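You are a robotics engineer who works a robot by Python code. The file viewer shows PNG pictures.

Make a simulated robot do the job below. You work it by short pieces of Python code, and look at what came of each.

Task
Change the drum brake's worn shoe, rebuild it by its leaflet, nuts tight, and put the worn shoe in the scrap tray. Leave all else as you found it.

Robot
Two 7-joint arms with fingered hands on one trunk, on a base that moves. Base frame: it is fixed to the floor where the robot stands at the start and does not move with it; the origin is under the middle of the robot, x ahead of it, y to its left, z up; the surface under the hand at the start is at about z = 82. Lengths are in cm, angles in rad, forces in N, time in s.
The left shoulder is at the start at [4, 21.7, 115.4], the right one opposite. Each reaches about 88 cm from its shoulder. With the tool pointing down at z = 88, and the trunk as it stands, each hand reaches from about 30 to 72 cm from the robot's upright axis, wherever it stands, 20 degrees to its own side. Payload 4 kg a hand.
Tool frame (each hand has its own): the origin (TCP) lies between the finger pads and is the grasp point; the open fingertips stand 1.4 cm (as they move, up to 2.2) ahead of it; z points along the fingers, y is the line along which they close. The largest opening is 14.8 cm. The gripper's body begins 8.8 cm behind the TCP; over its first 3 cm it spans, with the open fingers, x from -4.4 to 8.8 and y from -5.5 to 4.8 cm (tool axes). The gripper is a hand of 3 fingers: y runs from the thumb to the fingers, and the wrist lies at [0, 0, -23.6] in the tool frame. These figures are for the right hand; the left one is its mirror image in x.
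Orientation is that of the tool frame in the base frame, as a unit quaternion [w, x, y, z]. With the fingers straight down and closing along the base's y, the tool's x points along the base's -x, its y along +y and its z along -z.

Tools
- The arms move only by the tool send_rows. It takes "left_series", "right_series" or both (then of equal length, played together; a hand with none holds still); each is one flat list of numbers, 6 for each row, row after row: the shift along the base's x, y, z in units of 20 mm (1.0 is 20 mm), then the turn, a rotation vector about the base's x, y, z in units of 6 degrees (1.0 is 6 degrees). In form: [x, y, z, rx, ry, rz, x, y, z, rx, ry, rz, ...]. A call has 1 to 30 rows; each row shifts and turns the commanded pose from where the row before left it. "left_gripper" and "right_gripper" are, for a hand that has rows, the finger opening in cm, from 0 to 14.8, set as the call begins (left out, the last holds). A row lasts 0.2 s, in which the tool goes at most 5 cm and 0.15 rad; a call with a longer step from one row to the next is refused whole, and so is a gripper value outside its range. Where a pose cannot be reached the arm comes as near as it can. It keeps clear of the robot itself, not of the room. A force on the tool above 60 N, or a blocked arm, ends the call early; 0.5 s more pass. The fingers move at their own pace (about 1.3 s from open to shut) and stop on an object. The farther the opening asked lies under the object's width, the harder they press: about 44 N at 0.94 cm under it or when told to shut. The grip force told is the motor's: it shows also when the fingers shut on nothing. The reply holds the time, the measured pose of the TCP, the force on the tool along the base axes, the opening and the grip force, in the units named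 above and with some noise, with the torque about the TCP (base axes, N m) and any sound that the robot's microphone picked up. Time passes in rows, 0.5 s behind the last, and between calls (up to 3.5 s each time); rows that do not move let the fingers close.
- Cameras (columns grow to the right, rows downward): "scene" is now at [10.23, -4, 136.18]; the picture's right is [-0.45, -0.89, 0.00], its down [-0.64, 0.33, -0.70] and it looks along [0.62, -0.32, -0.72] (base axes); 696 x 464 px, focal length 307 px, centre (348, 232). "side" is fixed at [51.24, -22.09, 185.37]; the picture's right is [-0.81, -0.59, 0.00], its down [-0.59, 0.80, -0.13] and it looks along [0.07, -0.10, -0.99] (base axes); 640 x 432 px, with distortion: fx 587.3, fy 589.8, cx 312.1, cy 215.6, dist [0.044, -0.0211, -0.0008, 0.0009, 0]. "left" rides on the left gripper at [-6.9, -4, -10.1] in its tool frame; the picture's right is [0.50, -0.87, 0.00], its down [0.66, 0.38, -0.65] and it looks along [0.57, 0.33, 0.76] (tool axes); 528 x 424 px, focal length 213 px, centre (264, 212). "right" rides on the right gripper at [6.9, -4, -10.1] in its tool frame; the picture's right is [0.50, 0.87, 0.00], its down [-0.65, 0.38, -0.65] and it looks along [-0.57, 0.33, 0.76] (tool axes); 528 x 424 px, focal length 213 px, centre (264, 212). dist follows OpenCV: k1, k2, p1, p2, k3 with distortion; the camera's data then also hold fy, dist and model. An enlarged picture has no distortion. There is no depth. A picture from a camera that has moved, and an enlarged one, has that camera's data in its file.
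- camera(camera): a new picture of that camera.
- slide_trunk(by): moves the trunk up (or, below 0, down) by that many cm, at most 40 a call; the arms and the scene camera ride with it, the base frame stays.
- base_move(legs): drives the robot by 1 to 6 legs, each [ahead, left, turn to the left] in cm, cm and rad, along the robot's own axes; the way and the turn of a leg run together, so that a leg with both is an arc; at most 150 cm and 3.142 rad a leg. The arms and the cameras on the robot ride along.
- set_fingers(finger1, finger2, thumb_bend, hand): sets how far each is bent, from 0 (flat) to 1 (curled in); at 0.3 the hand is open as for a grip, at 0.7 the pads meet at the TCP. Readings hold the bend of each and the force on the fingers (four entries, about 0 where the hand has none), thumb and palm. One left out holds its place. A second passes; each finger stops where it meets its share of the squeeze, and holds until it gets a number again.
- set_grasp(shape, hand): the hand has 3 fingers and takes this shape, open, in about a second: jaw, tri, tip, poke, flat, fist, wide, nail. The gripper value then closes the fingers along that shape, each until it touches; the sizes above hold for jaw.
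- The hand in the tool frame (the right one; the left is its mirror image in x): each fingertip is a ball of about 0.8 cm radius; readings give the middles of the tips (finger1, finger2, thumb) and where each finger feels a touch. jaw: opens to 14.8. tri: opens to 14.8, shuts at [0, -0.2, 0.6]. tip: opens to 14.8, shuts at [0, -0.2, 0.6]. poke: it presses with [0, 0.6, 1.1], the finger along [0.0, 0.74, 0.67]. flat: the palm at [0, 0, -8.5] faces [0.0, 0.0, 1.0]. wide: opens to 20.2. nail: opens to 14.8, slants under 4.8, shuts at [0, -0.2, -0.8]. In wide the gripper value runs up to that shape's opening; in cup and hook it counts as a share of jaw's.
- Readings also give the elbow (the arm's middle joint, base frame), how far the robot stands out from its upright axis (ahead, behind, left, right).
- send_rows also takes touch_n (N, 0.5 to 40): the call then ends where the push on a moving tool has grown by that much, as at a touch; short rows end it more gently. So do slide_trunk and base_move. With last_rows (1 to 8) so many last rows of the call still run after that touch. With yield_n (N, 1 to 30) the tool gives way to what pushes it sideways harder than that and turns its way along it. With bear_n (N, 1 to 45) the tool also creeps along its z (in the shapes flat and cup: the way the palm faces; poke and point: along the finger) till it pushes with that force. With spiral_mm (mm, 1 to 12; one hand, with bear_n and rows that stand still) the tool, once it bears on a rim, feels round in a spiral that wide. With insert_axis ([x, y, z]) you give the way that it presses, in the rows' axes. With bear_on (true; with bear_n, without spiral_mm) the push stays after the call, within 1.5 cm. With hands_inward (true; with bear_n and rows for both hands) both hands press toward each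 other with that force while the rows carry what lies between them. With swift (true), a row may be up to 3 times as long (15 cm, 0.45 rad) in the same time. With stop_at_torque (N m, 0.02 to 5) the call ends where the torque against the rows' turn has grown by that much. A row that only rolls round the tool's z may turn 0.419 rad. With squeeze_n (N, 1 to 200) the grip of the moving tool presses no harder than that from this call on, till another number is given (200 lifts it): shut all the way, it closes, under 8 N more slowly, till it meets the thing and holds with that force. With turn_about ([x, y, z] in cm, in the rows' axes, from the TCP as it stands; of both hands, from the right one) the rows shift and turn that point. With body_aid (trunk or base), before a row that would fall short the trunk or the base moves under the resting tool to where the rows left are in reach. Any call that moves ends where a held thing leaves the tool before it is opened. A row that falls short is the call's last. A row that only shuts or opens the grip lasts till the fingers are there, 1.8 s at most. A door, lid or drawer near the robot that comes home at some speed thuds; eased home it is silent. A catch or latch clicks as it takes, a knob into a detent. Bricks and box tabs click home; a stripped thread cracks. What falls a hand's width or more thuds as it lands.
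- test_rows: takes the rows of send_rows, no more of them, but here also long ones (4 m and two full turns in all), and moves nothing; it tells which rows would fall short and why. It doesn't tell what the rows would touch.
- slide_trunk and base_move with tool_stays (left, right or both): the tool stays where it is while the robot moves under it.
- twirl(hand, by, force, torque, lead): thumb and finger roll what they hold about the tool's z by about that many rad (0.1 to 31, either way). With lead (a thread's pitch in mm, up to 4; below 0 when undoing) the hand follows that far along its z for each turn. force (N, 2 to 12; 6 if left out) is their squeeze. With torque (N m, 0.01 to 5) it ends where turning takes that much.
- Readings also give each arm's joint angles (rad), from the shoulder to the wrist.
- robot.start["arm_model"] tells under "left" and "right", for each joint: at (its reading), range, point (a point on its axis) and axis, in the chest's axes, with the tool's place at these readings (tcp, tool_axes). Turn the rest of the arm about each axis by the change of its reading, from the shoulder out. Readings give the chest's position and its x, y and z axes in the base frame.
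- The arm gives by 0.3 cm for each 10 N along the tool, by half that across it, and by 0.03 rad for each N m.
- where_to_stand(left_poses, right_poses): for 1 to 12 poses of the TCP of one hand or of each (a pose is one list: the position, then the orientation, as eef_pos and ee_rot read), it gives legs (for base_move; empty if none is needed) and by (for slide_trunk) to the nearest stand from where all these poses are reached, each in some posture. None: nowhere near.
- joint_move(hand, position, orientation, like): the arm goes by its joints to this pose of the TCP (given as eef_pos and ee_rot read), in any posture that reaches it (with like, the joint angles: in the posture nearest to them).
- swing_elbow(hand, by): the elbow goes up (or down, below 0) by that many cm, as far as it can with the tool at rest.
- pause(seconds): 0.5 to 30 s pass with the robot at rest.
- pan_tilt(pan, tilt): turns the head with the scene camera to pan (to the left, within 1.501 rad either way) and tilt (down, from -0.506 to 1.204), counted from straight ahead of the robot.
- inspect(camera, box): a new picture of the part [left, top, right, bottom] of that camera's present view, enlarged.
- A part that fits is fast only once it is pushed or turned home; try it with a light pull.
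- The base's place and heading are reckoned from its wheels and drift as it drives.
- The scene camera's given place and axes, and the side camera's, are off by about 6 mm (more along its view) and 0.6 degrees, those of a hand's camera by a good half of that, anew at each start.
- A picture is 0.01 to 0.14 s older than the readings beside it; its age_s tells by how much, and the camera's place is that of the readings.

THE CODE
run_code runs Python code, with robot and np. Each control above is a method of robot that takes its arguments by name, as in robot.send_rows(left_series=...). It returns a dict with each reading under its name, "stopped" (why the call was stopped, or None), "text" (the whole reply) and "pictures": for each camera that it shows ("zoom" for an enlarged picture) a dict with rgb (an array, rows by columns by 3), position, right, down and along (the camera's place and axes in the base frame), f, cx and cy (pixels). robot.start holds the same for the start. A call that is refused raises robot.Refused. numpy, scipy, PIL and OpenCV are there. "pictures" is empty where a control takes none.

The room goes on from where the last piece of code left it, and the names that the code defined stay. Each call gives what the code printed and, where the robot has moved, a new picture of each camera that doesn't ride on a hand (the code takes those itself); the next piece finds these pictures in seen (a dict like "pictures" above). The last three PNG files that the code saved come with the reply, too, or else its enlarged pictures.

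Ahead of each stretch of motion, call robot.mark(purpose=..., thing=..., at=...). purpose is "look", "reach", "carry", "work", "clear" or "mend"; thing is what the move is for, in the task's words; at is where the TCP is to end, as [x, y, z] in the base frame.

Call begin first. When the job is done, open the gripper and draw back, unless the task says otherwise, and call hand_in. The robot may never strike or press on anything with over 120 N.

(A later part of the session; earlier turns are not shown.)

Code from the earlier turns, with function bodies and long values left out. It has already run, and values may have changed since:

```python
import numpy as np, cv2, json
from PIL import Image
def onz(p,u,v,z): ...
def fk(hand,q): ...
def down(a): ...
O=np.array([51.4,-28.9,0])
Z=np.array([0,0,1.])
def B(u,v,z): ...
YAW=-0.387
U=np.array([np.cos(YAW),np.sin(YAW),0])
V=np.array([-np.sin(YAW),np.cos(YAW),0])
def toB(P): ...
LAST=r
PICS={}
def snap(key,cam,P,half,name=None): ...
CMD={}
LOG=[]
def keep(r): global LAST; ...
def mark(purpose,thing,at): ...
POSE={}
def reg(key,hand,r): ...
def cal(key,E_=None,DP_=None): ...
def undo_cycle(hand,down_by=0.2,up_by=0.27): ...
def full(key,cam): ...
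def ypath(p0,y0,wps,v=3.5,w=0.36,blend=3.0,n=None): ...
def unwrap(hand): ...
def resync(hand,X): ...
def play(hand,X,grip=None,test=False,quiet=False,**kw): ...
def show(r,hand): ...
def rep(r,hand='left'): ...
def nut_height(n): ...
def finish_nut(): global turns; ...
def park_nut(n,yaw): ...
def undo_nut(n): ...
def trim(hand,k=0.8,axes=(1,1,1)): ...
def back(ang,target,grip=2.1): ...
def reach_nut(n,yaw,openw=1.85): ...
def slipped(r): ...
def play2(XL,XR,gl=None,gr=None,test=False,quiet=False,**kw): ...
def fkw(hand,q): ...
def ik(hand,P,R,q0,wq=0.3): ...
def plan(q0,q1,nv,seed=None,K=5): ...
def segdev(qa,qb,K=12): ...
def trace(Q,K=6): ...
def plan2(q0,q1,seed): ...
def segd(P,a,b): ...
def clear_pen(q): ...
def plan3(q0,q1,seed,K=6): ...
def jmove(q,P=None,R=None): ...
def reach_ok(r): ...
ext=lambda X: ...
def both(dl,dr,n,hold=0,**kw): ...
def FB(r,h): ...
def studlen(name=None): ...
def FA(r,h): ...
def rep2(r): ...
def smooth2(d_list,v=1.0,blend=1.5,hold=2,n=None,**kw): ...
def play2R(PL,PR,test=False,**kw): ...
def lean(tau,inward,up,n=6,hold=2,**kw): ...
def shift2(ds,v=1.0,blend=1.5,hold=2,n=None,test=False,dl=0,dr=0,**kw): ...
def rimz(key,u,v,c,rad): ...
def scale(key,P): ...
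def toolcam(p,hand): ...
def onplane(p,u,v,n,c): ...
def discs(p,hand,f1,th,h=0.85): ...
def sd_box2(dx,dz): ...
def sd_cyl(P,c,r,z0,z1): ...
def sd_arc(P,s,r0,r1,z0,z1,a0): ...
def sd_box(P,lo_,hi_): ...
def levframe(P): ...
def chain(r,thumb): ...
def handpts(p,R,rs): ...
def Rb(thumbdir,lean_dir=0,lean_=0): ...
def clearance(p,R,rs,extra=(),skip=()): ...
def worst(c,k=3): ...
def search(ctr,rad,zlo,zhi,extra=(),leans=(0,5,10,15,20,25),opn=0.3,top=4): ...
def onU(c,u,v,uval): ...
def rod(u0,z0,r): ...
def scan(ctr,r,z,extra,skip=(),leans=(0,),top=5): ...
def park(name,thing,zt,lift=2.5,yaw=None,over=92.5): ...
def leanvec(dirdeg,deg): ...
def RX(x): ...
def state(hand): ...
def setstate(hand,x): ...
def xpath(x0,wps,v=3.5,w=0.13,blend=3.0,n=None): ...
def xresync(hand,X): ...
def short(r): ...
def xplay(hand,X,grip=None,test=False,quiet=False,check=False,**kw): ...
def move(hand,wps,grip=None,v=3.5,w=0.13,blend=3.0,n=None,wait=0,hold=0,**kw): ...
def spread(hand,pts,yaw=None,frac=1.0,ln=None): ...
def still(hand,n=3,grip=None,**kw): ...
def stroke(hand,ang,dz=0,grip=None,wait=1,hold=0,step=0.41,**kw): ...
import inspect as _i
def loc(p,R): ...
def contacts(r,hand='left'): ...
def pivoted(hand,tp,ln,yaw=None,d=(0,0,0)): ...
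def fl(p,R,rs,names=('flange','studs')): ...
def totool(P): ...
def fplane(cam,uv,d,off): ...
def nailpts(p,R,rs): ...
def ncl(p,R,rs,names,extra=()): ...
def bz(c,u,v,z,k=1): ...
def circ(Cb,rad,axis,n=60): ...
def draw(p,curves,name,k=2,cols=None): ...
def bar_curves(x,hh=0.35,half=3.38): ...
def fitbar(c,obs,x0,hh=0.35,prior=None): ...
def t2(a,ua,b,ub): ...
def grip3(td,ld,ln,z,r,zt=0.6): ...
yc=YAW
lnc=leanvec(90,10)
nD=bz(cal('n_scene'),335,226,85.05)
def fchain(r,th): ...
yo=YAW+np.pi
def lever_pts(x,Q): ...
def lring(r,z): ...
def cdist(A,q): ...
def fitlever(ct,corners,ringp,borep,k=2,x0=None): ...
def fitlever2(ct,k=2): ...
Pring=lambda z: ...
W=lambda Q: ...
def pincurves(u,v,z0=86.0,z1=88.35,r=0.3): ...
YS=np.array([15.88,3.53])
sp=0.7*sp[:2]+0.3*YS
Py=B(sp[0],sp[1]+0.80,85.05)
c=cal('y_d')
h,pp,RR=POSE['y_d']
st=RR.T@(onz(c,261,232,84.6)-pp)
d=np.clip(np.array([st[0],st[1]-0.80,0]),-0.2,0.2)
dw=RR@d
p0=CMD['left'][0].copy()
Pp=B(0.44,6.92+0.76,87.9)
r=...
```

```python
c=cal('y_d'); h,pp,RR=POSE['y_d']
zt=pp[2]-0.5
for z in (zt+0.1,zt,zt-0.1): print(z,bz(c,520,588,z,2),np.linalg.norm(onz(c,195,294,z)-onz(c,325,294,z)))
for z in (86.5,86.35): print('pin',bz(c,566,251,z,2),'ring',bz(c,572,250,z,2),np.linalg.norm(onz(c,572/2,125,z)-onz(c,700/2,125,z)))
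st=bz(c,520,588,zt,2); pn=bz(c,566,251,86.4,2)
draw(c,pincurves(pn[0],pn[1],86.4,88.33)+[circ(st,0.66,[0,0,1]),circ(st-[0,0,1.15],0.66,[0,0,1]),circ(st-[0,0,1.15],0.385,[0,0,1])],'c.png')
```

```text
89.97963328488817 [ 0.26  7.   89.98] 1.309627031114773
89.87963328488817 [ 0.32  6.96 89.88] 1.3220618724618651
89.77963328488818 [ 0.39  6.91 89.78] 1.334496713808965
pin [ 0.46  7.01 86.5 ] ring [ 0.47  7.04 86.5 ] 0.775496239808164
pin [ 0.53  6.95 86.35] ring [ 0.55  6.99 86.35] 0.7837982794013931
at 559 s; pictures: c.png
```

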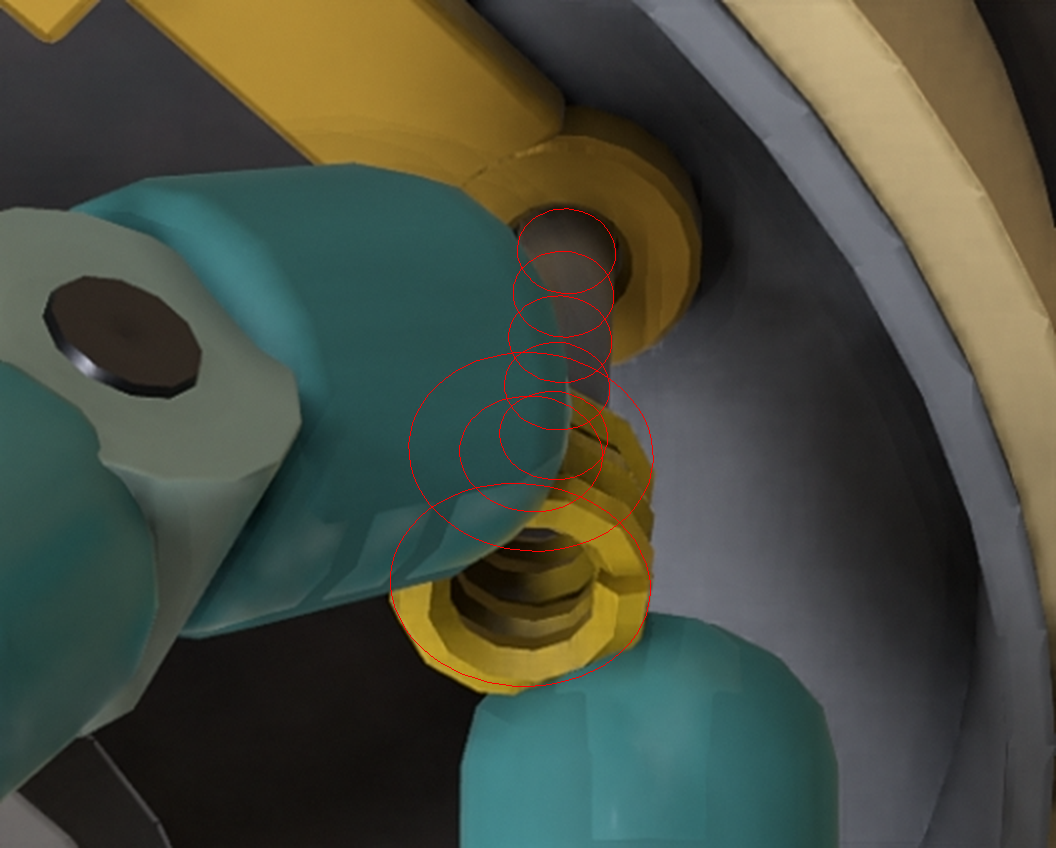

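```python
p0=CMD['left'][0].copy(); D=0.12*U+0.0*V
r=move('left',[(p0+D-0.15*Z,None),(p0+D-1.2*Z,None)],v=0.13,blend=0.05,touch_n=1.4,quiet=True); contacts(r); print(r['left_fingertips'])
p=snap('y_d','left',B(0.4,6.9,88.2),42,'c.png'); reg('y_d','left',LAST); print(toB(POSE['y_d'][1]))
```

```text
t 561.9 tcp [ 0.56   7.636 89.19 ] mF [0.4, -0.3, 0.1] ff [2.4, 2.4, 0.0, 0.0, 0.1, 0.1] bend [0.66, 0.65, 0.55] w 2.95 
   tip [-0.762  6.905 88.365] touch [-0.082  6.923 88.326] dir [ 0.68   0.017 -0.039] below 3
   tip [ 1.869  6.844 88.318] touch [ 1.149  6.846 88.347] dir [-0.72   0.002  0.029] below -2
   tip [ 0.601 11.299 88.586] 
[[-1.33, 0.72, 0.82], [1.3, 0.81, 0.87], [0.08, -3.66, 0.62]]
[ 0.499  7.668 89.219]
at 562 s; pictures: scene, side, c.png
```

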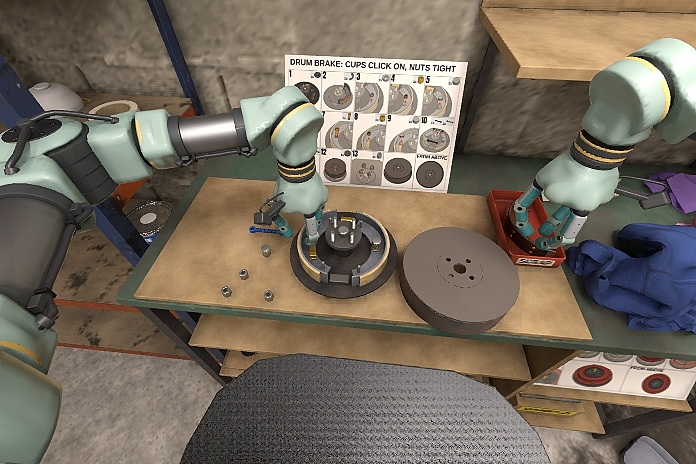

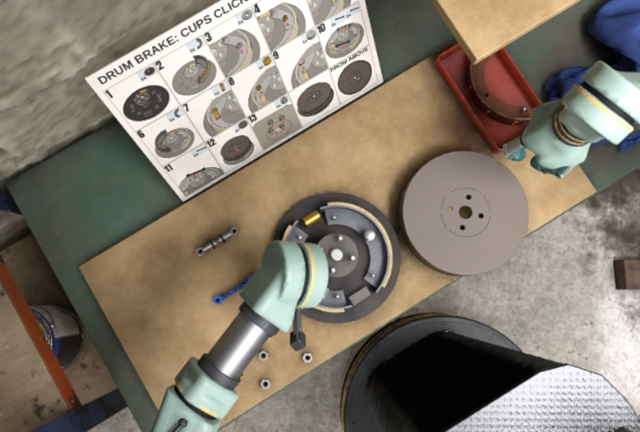

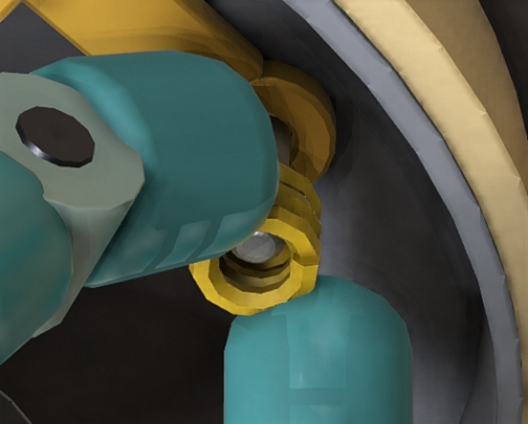

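```python
p0=CMD['left'][0].copy()
r=move('left',[(p0-0.8*Z,None),(p0-1.45*Z,None)],v=[0.3,0.15],blend=0.1,touch_n=1.3,quiet=True); contacts(r)
mark('clear','yellow spring',CMD['left'][0]+2.6*Z)
r=keep(robot.set_fingers(finger1=0.64,finger2=0.64,hand='left')); contacts(r)
p0=CMD['left'][0].copy()
Rc=RX(np.r_[0,0,0,yc,lnc])
Pc=B(-1.44,16.38,85.62)
mark('reach','cup',Pc)
r=move('left',[(p0+2.6*Z,None),(B(0.1,10.2,92.0),yo-0.7,(0,0))],v=[0.8,1.2],w=0.14,blend=0.8,quiet=True) if False else None
X=xpath(state('left'),[(p0+2.6*Z,None),(B(0.0,10.5,92.0),yo-0.9,(0,0)),(B(-1.2,15.5,90.5),yc+0.35,lnc*0.8),(Pc+3*Z,yc,lnc),(Pc+1.7*Z,None)],v=[0.8,2,2,2,0.9],w=0.148,blend=0.8); print(len(X))
k=5
r=xplay('left',X[:k],quiet=True); r=xplay('left',X[k:],grip=2.4,squeeze_n=30,check=True,quiet=True); contacts(r)
print(trim('left'))
p=snap('c_d','left',B(-1.43,16.38,85.7),60,'c.png'); reg('c_d','left',LAST); print(toB(POSE['c_d'][1]))
p=snap('y_side4','side',B(-1.2,6.5,87),24,'a.png')
p=snap('y_scene4','scene',B(-0.8,6.6,87.3),18,'b.png')
```

```text
t 564.1 tcp [ 0.411  7.683 88.12 ] mF [0.6, -0.1, 0.2] ff [2.6, 2.6, 0.0, 0.0, 0.1, 0.0] bend [0.66, 0.65, 0.55] w 2.91 stopped in row 9 (left hand): the force on the tool changed by as much as was asked; the commanded pose now lies on the row's line, as far along as the tool got
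   tip [-0.962  7.111 87.256] touch [-0.251  6.968 87.327] dir [ 0.711 -0.143  0.071] below -6
   tip [ 1.721  6.889 87.25 ] touch [ 1.01   6.921 87.289] dir [-0.71   0.032  0.039] below -3
   tip [ 0.453 11.345 87.509] 
t 565.4 tcp [ 0.405  7.67  88.13 ] mF [0.05, -0.05, 0.09] ff [0.0, 0.0, 0.0, 0.0, 0.0, 0.0] bend [0.64, 0.63, 0.55] w 3.35 
   tip [-1.253  6.645 87.554] 
   tip [ 2.086  6.701 87.428] 
   tip [ 0.447 11.333 87.526] 
28
t 572.0 tcp [-1.467 16.345 87.23 ] mF [-0.2, -0.8, -0.4] ff [0.1, 0.0, 0.0, 0.1, 0.0, 0.0] bend [0.64, 0.64, 0.63] w 2.47 
   tip [ 0.298 17.22  86.456] 
   tip [-3.222 17.218 86.493] 
   tip [-1.352 14.334 86.98 ] 
[ 0.001 -0.015  0.001]
[-1.432 16.363 87.322]
at 572 s; pictures: scene, side, c.png, a.png, b.png
```

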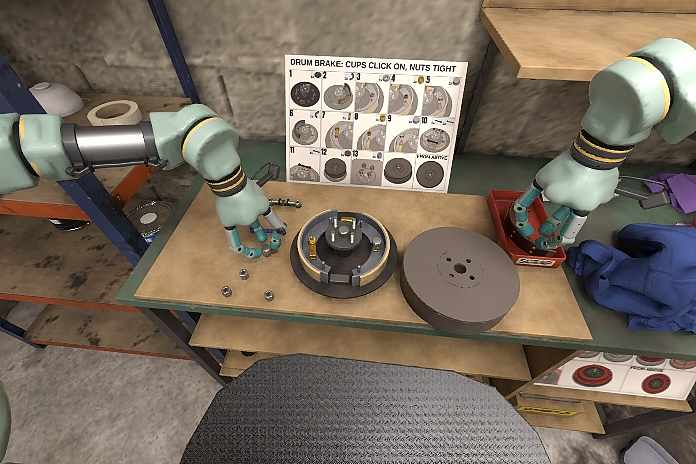

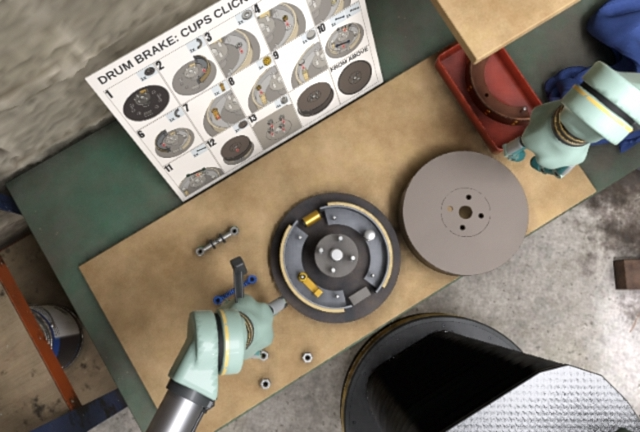

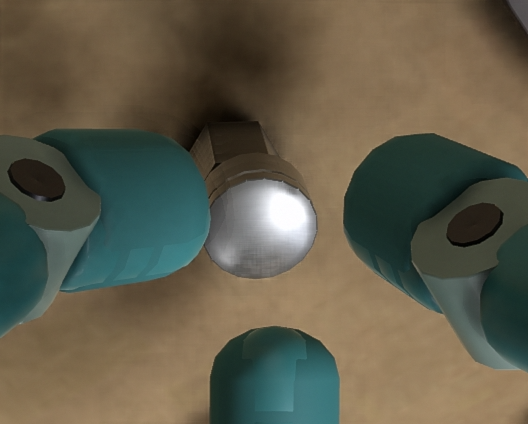

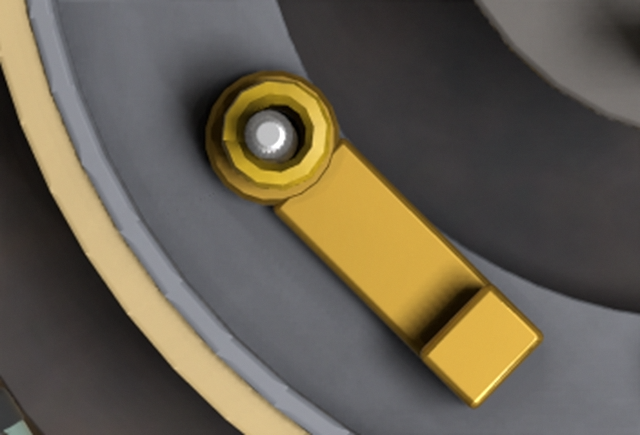

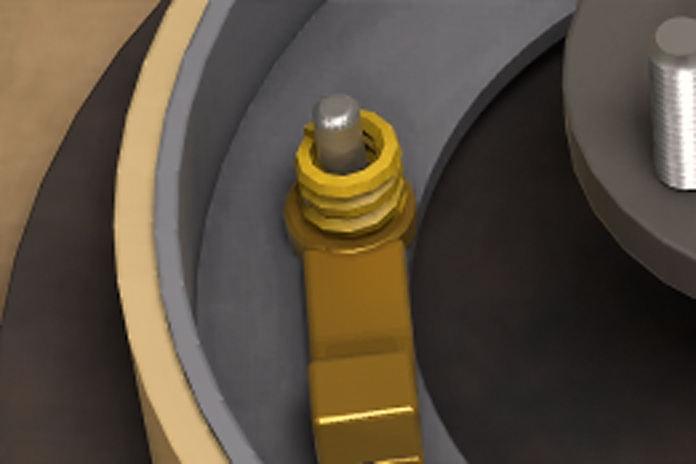

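```python
c=cal('c_d')
for z in (85.75,85.6): print(bz(c,260,228,z),np.linalg.norm(onz(c,203,228,z)-onz(c,317,228,z)))
cu=bz(c,260,228,85.65)
Pc=B(cu[0]-0.0,cu[1]+0.08,85.65); print(toB(Pc))
mark('reach','cup',Pc)
r=move('left',[(Pc+0.8*Z,None),(Pc,None)],v=[0.5,0.25],blend=0.2,touch_n=2,quiet=True); contacts(r)
r=still('left',n=3,grip=0,squeeze_n=30,quiet=True); contacts(r); print(r['left_fingertips'],r.get('left_touch'))
p=snap('c_d','left',B(-1.43,16.38,85.7),60,'c.png'); reg('c_d','left',LAST); print(toB(POSE['c_d'][1]))
p=snap('n_scene2','scene',B(nD[0],nD[1],85.5),16,'b.png')
```

```text
[-1.38 16.34 85.75] 1.7648602518719643
[-1.46 16.37 85.6 ] 1.7864740784717554
[-1.43 16.44 85.65]
t 573.8 tcp [-1.548 16.463 85.77 ] mF [0.8, -0.2, 0.0] ff [0.1, 0.0, 0.1, 0.1, 0.1, 0.0] bend [0.64, 0.64, 0.63] w 2.47 
   tip [ 0.218 17.338 84.996] 
   tip [-3.303 17.336 85.033] 
   tip [-1.433 14.452 85.52 ] 
resync to measured 0.33
t 575.6 tcp [-1.432 16.338 85.93 ] mF [-0.06, -0.15, 0.27] ff [7.5, 0.0, 0.0, 0.0, 0.1, 0.0] bend [0.7, 0.71, 0.7] w 0.03 stopped in row 3 (left hand): the held thing left the tool; the commanded pose is now the measured one
   tip [-0.438 15.991 85.494] touch [-0.544 15.624 85.03 ] dir [-0.106 -0.367 -0.464] below 51
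   tip [-1.739 16.758 85.338] 
   tip [-1.422 15.504 85.457] touch [-0.544 15.624 85.03 ] dir [ 0.878  0.12  -0.427] below 26
[[-0.99, -0.28, 0.49], [0.3, 0.52, 0.51], [0.0, -0.74, 0.61]] [[-0.88, -0.56, 1.01], None, None]
[-1.432 16.38  85.916]
at 576 s; pictures: scene, side, c.png, b.png
```

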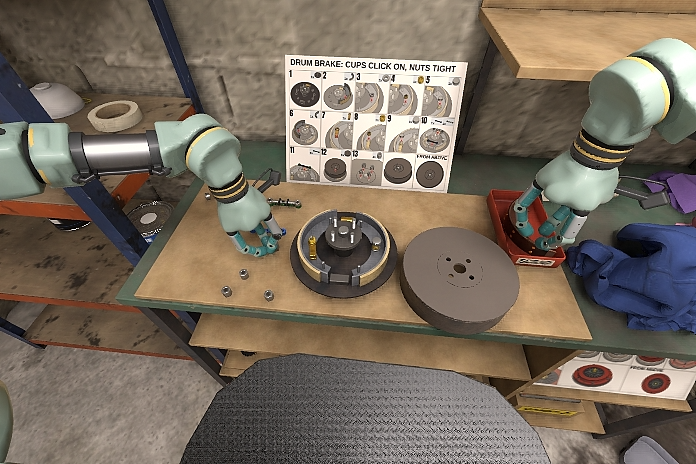

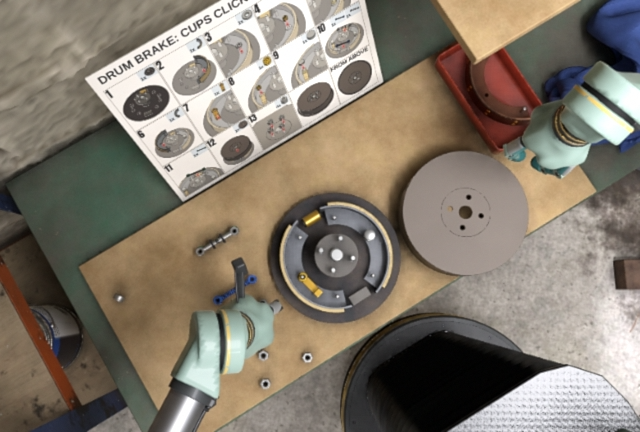

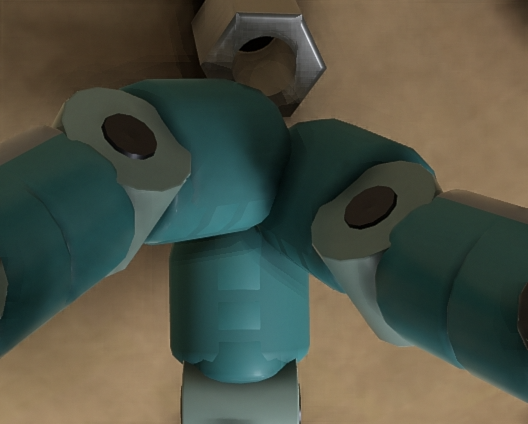

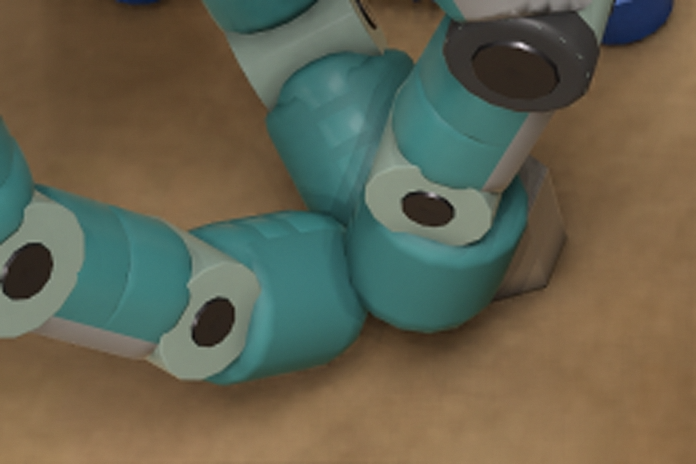

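```python
ps=full('f_side','side'); cs=cal('f_side')
cp=onz(cs,119,298,84.1); print(toB(cp))
p=snap('k_side','side',cp,18,'a.png')
p=snap('k_scene','scene',cp,18,'b.png')
p=snap('k_side_w','side',cp,90,'c.png')
print(LAST['text'].split('\n')[-3:])
```

```text
[13.805 35.464 84.1  ]
['chest axes: [[0.922, -0.3872, -0.0039], [0.3872, 0.922, 0.0003], [0.0035, -0.0018, 1.0]]', 'head pan, tilt: [0.12, 0.848]', 'stopped in row 3 (left hand): the held thing left the tool; the commanded pose is now the measured one']
at 576 s; pictures: a.png, b.png, c.png
```

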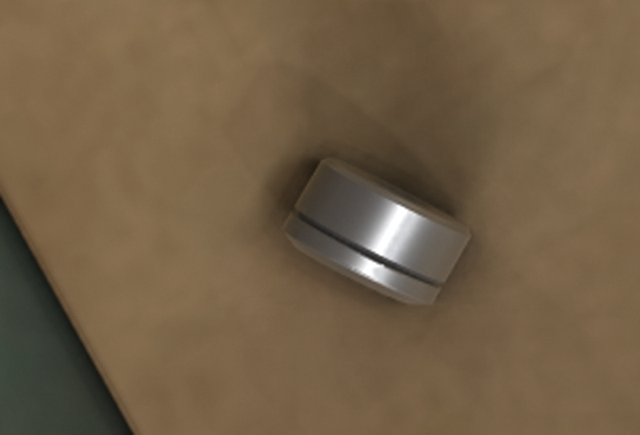

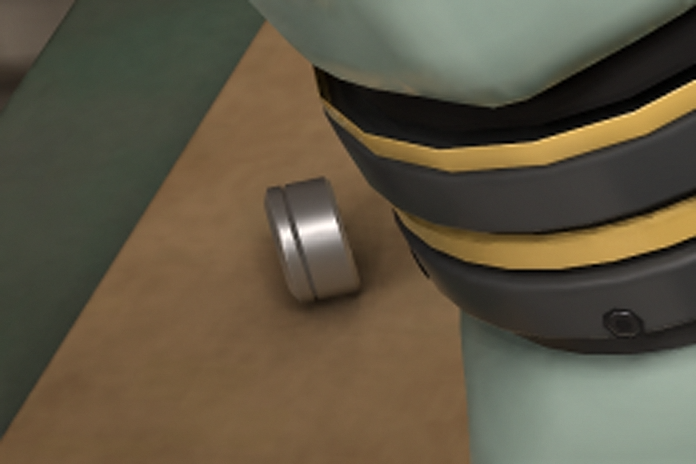

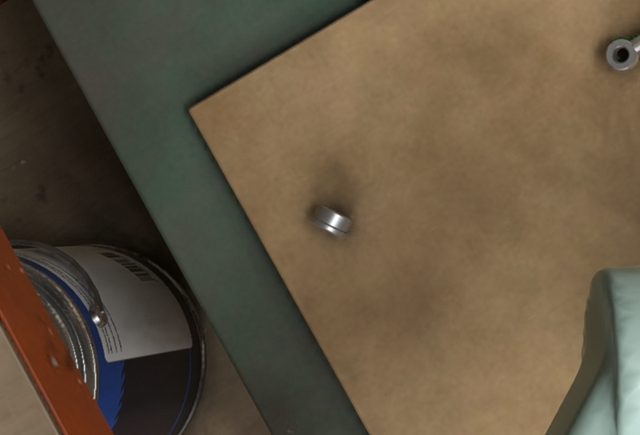

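```python
im0=PICS['k_side']['rgb'].astype(float)
p=snap('k_side2','side',cp,18,'a.png'); print(p.get('age_s'),np.abs(p['rgb'].astype(float)-im0).mean())
p=snap('k_scene2','scene',cp,18,'b.png')
print(seen['side']['rgb'].shape)
Image.fromarray(seen['side']['rgb'][280:316,100:140]).resize((400,360),Image.LANCZOS).save('c.png')
```

```text
0.025 0.8508213601532567
(432, 640, 3)
at 576 s; pictures: a.png, b.png, c.png
```

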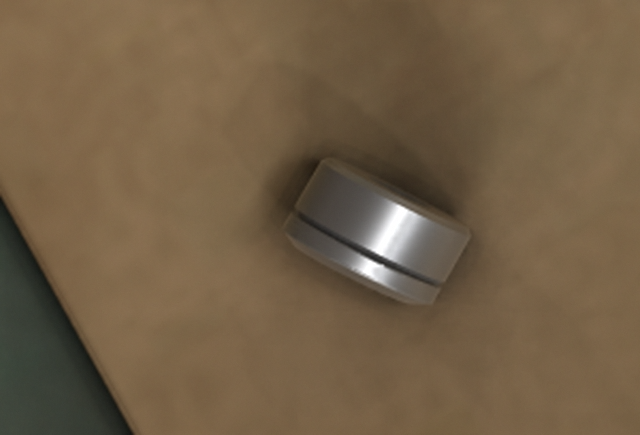

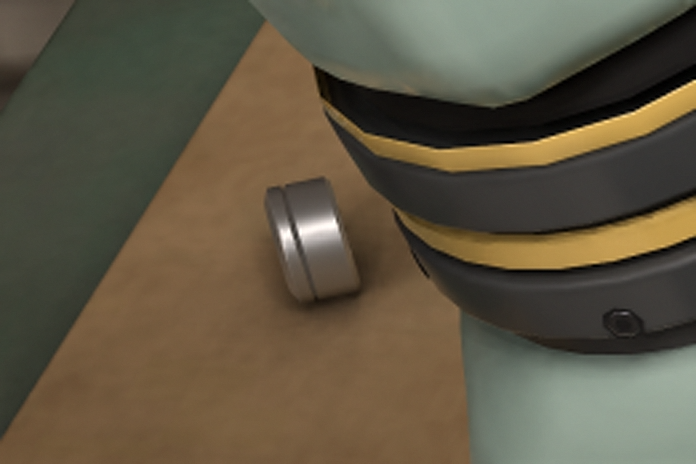

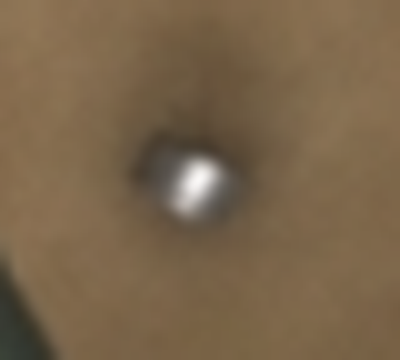

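```python
a,b=cal('k_side2'),cal('k_scene2')
print('centre',t2(a,(378,231),b,(313,240)))
q=[bz(a,*x,84.45) for x in ((323,158),(473,233),(434,305),(282,230))]; print(q)
ax=((q[0]+q[1])-(q[2]+q[3]))[:2]/2; t_=((q[1]-q[0])+(q[2]-q[3]))[:2]/2; print('axis',ax,np.linalg.norm(ax),np.degrees(np.arctan2(ax[1],ax[0])),'dia dir',np.degrees(np.arctan2(t_[1],t_[0])),np.linalg.norm(t_))
print([ (r['time_s'],np.round(toB(r['left_eef_pos']),0).tolist(),np.round(toB(r['left_elbow']),0).tolist()) for r in LOG if r['time_s'] in (505.6,553.1,575.6,377.9)])
p=full('f_sc','scene'); Image.fromarray(p['rgb'][:330,:330]).resize((990,990),Image.LANCZOS).save('b.png')
Image.fromarray(PICS['f_side']['rgb'][130:,:260]).resize((780,906),Image.LANCZOS).save('a.png')
```

```text
centre (array([13.73, 35.39, 84.64]), [0.06, 0.06])
[array([14.79, 35.51, 84.45]), array([13.23, 34.51, 84.45]), array([12.77, 35.25, 84.45]), array([14.35, 36.27, 84.45])]
axis [ 0.45 -0.75] 0.8746427842268018 -59.03624346792666 dia dir -147.24633285968036 1.8668154702594473
[(377.9, [12.0, 16.0, 85.0], [-14.0, 35.0, 112.0]), (505.6, [0.0, 32.0, 86.0], [-24.0, 46.0, 113.0]), (553.1, [16.0, 4.0, 85.0], [-9.0, 18.0, 111.0]), (575.6, [-1.0, 16.0, 86.0], [-19.0, 41.0, 116.0])]
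at 576 s; pictures: b.png, a.png
```

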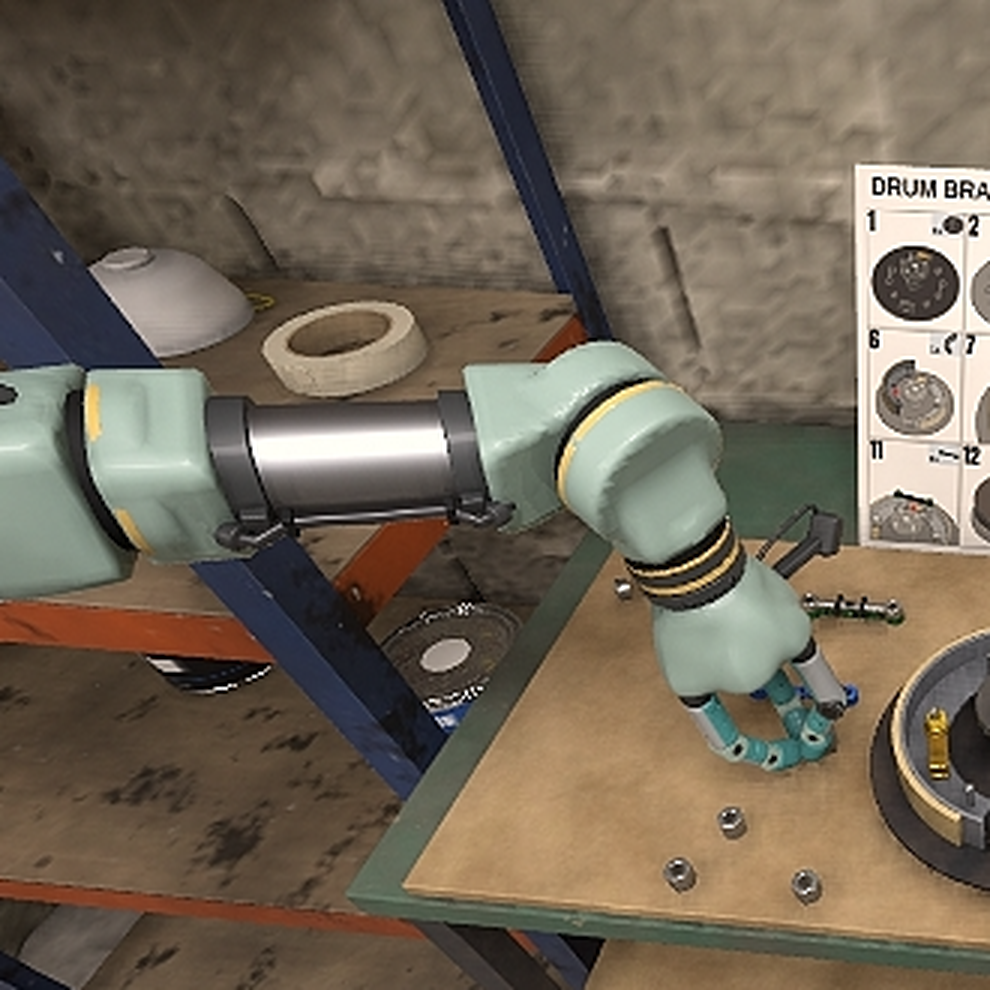

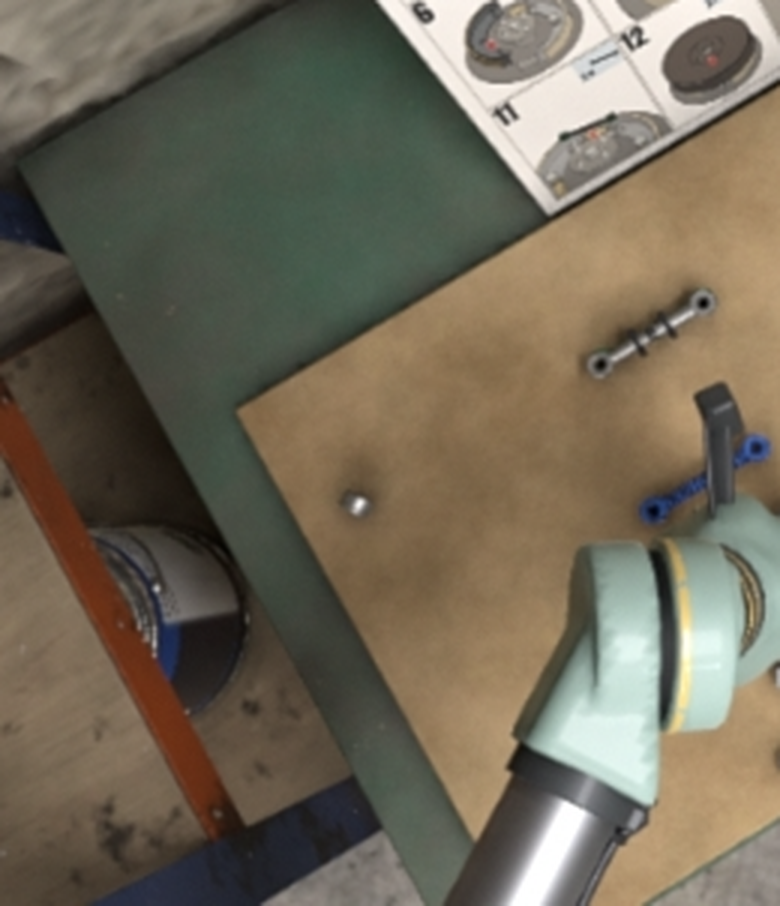

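```python
a,b=cal('f_side'),cal('f_sc')
print('junction',t2(a,(75,408),b,(112,197)))
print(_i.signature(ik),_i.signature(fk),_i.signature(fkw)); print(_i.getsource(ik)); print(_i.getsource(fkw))
```

```text
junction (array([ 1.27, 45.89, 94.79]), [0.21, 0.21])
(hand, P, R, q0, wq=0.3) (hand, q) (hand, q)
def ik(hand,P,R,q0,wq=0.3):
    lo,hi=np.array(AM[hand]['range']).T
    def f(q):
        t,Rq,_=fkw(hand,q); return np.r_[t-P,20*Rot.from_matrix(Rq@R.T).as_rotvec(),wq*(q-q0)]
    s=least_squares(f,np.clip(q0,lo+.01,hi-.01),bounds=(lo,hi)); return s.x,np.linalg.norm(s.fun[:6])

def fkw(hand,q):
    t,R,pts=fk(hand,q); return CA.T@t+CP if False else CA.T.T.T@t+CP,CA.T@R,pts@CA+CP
at 576 s; pictures: none, as the robot has not moved
```

```python
axd=np.radians(-58.5); AXc=np.cos(axd)*U+np.sin(axd)*V
yk=YAW+np.pi/2+np.radians(121.5+120)-2*np.pi; Rk=down(yk); print(yk,'finger2 dir',toB(O+Rk@np.array([.866,.5,0]))[:2])
lid=B(13.53,35.76,85.05)
Pk=lid-1.15*AXc-Rk@np.array([0.866*3.0,0.5*3.0,-0.85]); print(toB(Pk))
q=np.array(LAST['left_joint angles'])
for P in [B(0,18,89),B(6,25,90),B(11,30,90),Pk+5*Z,Pk,B(14.5,34,83.5)]:
    q,e=ik('left',P,Rk,q); t,Rq,pts=fkw('left',q); pb=toB(pts)
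    seg=np.vstack([np.linspace(pb[i],pb[i+1],10) for i in range(len(pb)-1)])
    print(np.round(toB(P),1),round(e,2),'elbow',np.round(pb[3],0),'min dist to upright',round(np.min(np.hypot(np.maximum(np.abs(seg[:,0]-1)-3,0),46-seg[:,1])),1),np.round(q,2))
X=xpath(state('left'),[(CMD['left'][0]+3*Z,None),(B(11,30,90),yk,(0,0)),(Pk+5*Z,None),(Pk,None),(B(14.8,33.8,83.5),None)],v=4)
xplay('left',X,test=True);
```

```text
-0.8844188368183836 finger2 dir [-0.522  0.853]
[14.497 34.183 84.2  ]
[ 0. 18. 89.] 0.0 elbow [-17.  39. 120.] min dist to upright 14.8 [ 1.77  0.76 -1.97  1.79 -1.93  1.54 -1.52]
[ 6. 25. 90.] 0.01 elbow [-17.  39. 120.] min dist to upright 11.8 [ 1.78  0.77 -1.99  1.47 -1.85  1.57 -1.87]
[11. 30. 90.] 0.01 elbow [-15.  37. 119.] min dist to upright 10.3 [ 1.73  0.7  -2.    1.11 -1.79  1.61 -2.18]
[14.5 34.2 89.2] 0.01 elbow [-13.  34. 117.] min dist to upright 10.4 [ 1.66  0.58 -2.    0.7  -1.74  1.66 -2.48]
[14.5 34.2 84.2] 0.0 elbow [-13.  33. 114.] min dist to upright 10.9 [ 1.56  0.56 -1.97  0.65 -1.72  1.57 -2.48]
[14.5 34.  83.5] 0.0 elbow [-13.  33. 113.] min dist to upright 11.1 [ 1.54  0.56 -1.96  0.64 -1.71  1.56 -2.47]
11 every row is in reach
at 576 s; pictures: scene, side
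```

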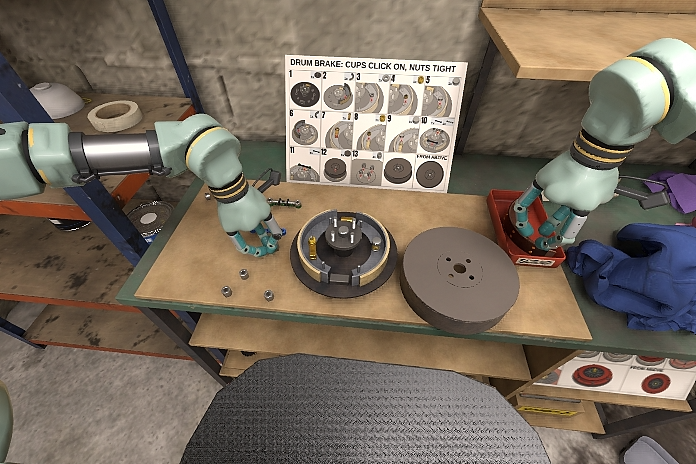

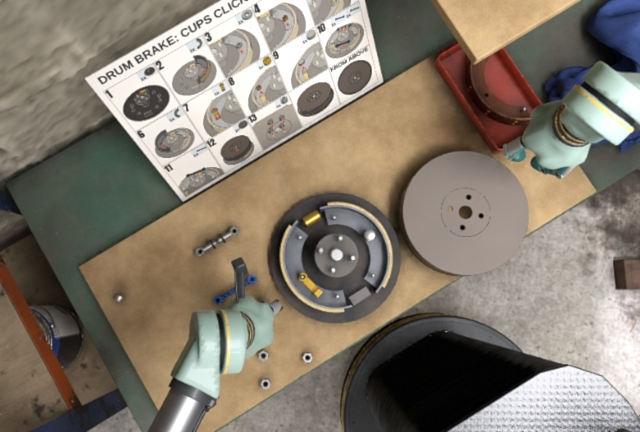

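```python
p0=CMD['left'][0].copy()
mark('mend','cup',Pk)
r=move('left',[(p0+2.2*Z,None),(B(5,24,90),yc-0.3,lnc*0.4),(B(12,31,89.5),yk,(0,0))],v=[0.6,2.8,2.8],blend=1.2,quiet=True); contacts(r)
r=keep(robot.set_grasp(shape='nail',hand='left'))
r=move('left',[(Pk+3.0*Z,None)],grip=4.4,v=0.8,squeeze_n=200,hold=1,quiet=True); contacts(r); print(r['left_fingertips'],toB(r['left_elbow']))
print(trim('left'))
p=snap('k_d','left',B(13.76,35.38,84.5),75,'c.png'); reg('k_d','left',LAST); print(toB(POSE['k_d'][1]))
p=snap('n_sc4','scene',B(-0.8,15.5,84.6),14,'b.png')
p=snap('n_side4','side',B(-0.8,15.5,84.6),16,'a.png')
```

```text
t 578.9 tcp [12.059 30.982 89.33 ] mF [0.5, -0.2, -0.7] ff [0.0, 0.1, 0.1, 0.1, 0.1, 0.0] bend [0.71, 0.77, 0.87] w 0.0 
   tip [12.584 29.561 88.719] 
   tip [13.279 30.914 89.478] 
   tip [12.014 31.028 88.9  ] 
t 583.4 tcp [14.5   34.267 86.9  ] mF [-0.4, -0.4, 0.4] ff [0.0, 0.0, 0.1, 0.0, 0.0, 0.0] bend [0.62, 0.62, 0.51] w 4.25 
   tip [17.503 34.341 87.72 ] 
   tip [12.908 36.839 87.73 ] 
   tip [13.14  31.569 87.56 ] 
[[-2.62, 1.47, -0.82], [2.61, 1.53, -0.83], [-0.06, -3.02, -0.66]] [-13.548  34.012 115.86 ]
[-0.049  0.067 -0.16 ]
[14.408 34.237 87.   ]
at 583 s; pictures: scene, side, c.png, b.png, a.png
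```

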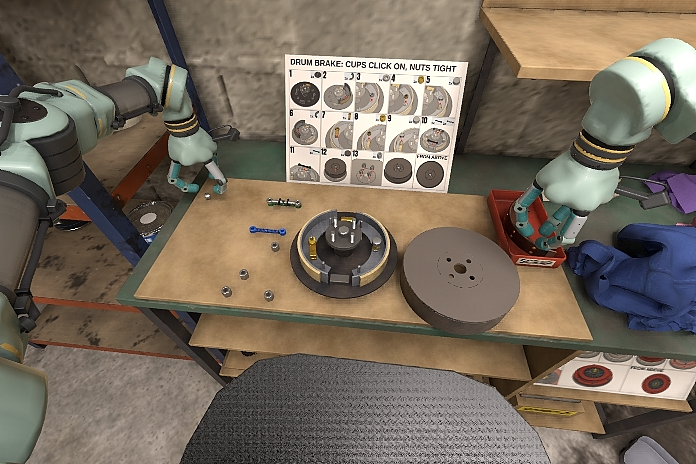

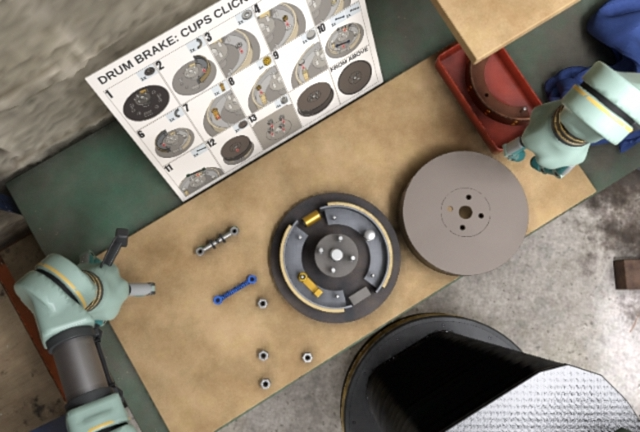

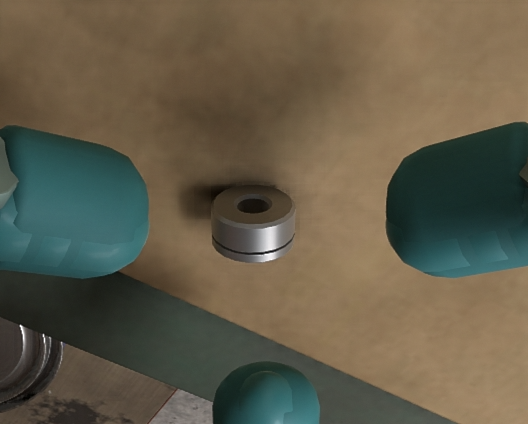

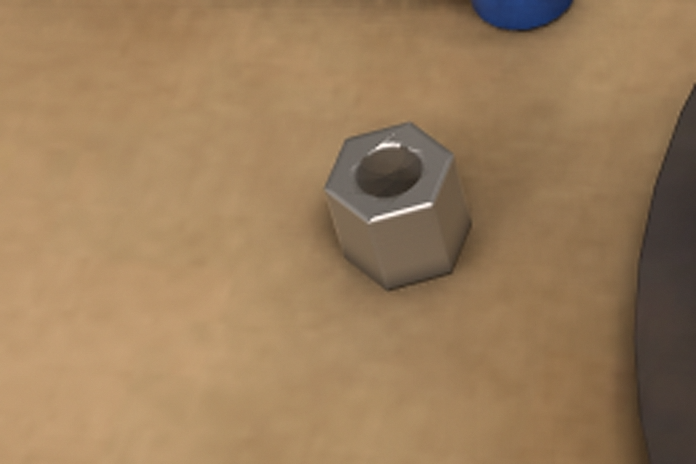

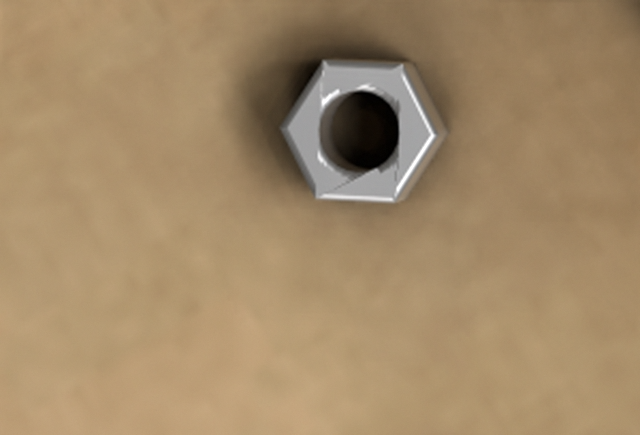

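```python
nD=t2(cal('n_side4'),(360,131),cal('n_sc4'),(389,172))[0]; print('nut D',nD)
c=cal('k_d'); h,pp,RR=POSE['k_d']
for z in (84.45,84.3,84.15): print(z,bz(c,253.5,205,z),np.linalg.norm(onz(c,211,205,z)-onz(c,296,205,z)))
bore=onz(c,253.5,205,84.3); lid=bore-0.9*AXc; lid[2]=85.05; print('lid',toB(lid))
f2=np.array([2.61,1.52,-0.83])
Pk=lid-1.2*AXc-Rk@f2; print(toB(Pk))
mark('mend','cup',Pk+1.4*AXc)
r=move('left',[(Pk+1.2*Z,None),(Pk,None)],v=[0.6,0.35],blend=0.2,hold=1,quiet=True); contacts(r)
print(trim('left'))
p=snap('k_d','left',B(13.76,35.38,84.5),60,'c.png'); reg('k_d','left',LAST); print(toB(POSE['k_d'][1]))
p=snap('k_scene3','scene',B(13.76,35.38,84.5),14,'b.png')
```

```text
nut D [ 0.17 15.   85.06]
84.45 [14.24 35.04 84.45] 1.754322937842706
84.3 [14.18 35.13 84.3 ] 1.7750723131802164
84.15 [14.13 35.22 84.15] 1.79582168851774
lid [13.715 35.896 85.05 ]
[14.656 34.338 84.22 ]
t 585.6 tcp [14.658 34.223 84.15 ] mF [0.4, 0.2, -1.0] ff [0.0, 0.1, 0.0, 0.0, 0.0, 0.1] bend [0.62, 0.62, 0.51] w 4.25 
   tip [17.663 34.297 84.964] 
   tip [13.068 36.796 84.983] 
   tip [13.3   31.525 84.812] 
[-0.018 -0.046 -0.059]
[14.658 34.276 84.146]
at 586 s; pictures: scene, side, c.png, b.png
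```

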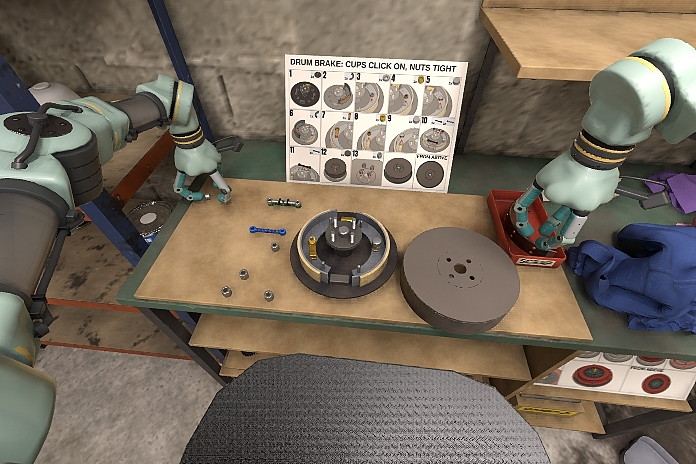

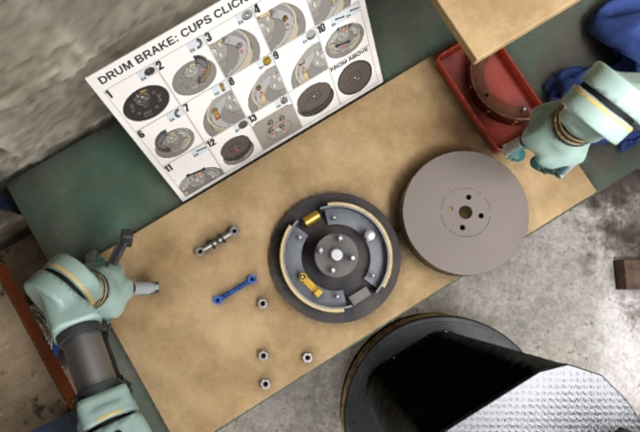

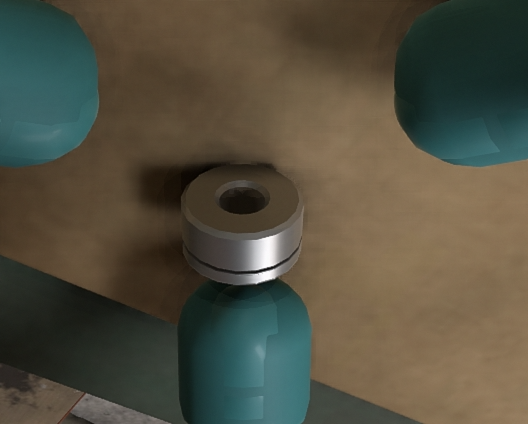

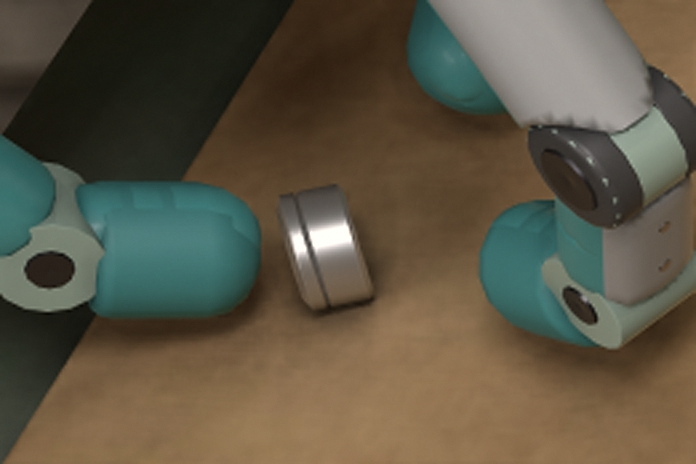

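```python
p0=CMD['left'][0].copy()
r=move('left',[(p0+0.4*AXc+0.12*Z,None),(p0+1.5*AXc+0.3*Z,None)],v=[0.25,0.14],blend=0.1,quiet=True); contacts(r)
p=snap('k_d','left',B(14.4,34.3,84.2),60,'c.png'); reg('k_d','left',LAST); print(toB(POSE['k_d'][1]))
p=snap('k_scene3','scene',B(14.4,34.3,84.3),14,'b.png')
```

```text
t 588.1 tcp [15.605 33.011 84.47 ] mF [-0.1, -0.9, 0.0] ff [0.0, 0.1, 0.0, 0.0, 0.1, 0.0] bend [0.62, 0.62, 0.51] w 4.25 
   tip [18.608 33.093 85.29 ] 
   tip [14.007 35.58  85.3  ] 
   tip [14.253 30.31  85.13 ] 
[15.637 33.081 84.499]
at 588 s; pictures: scene, side, c.png, b.png
```

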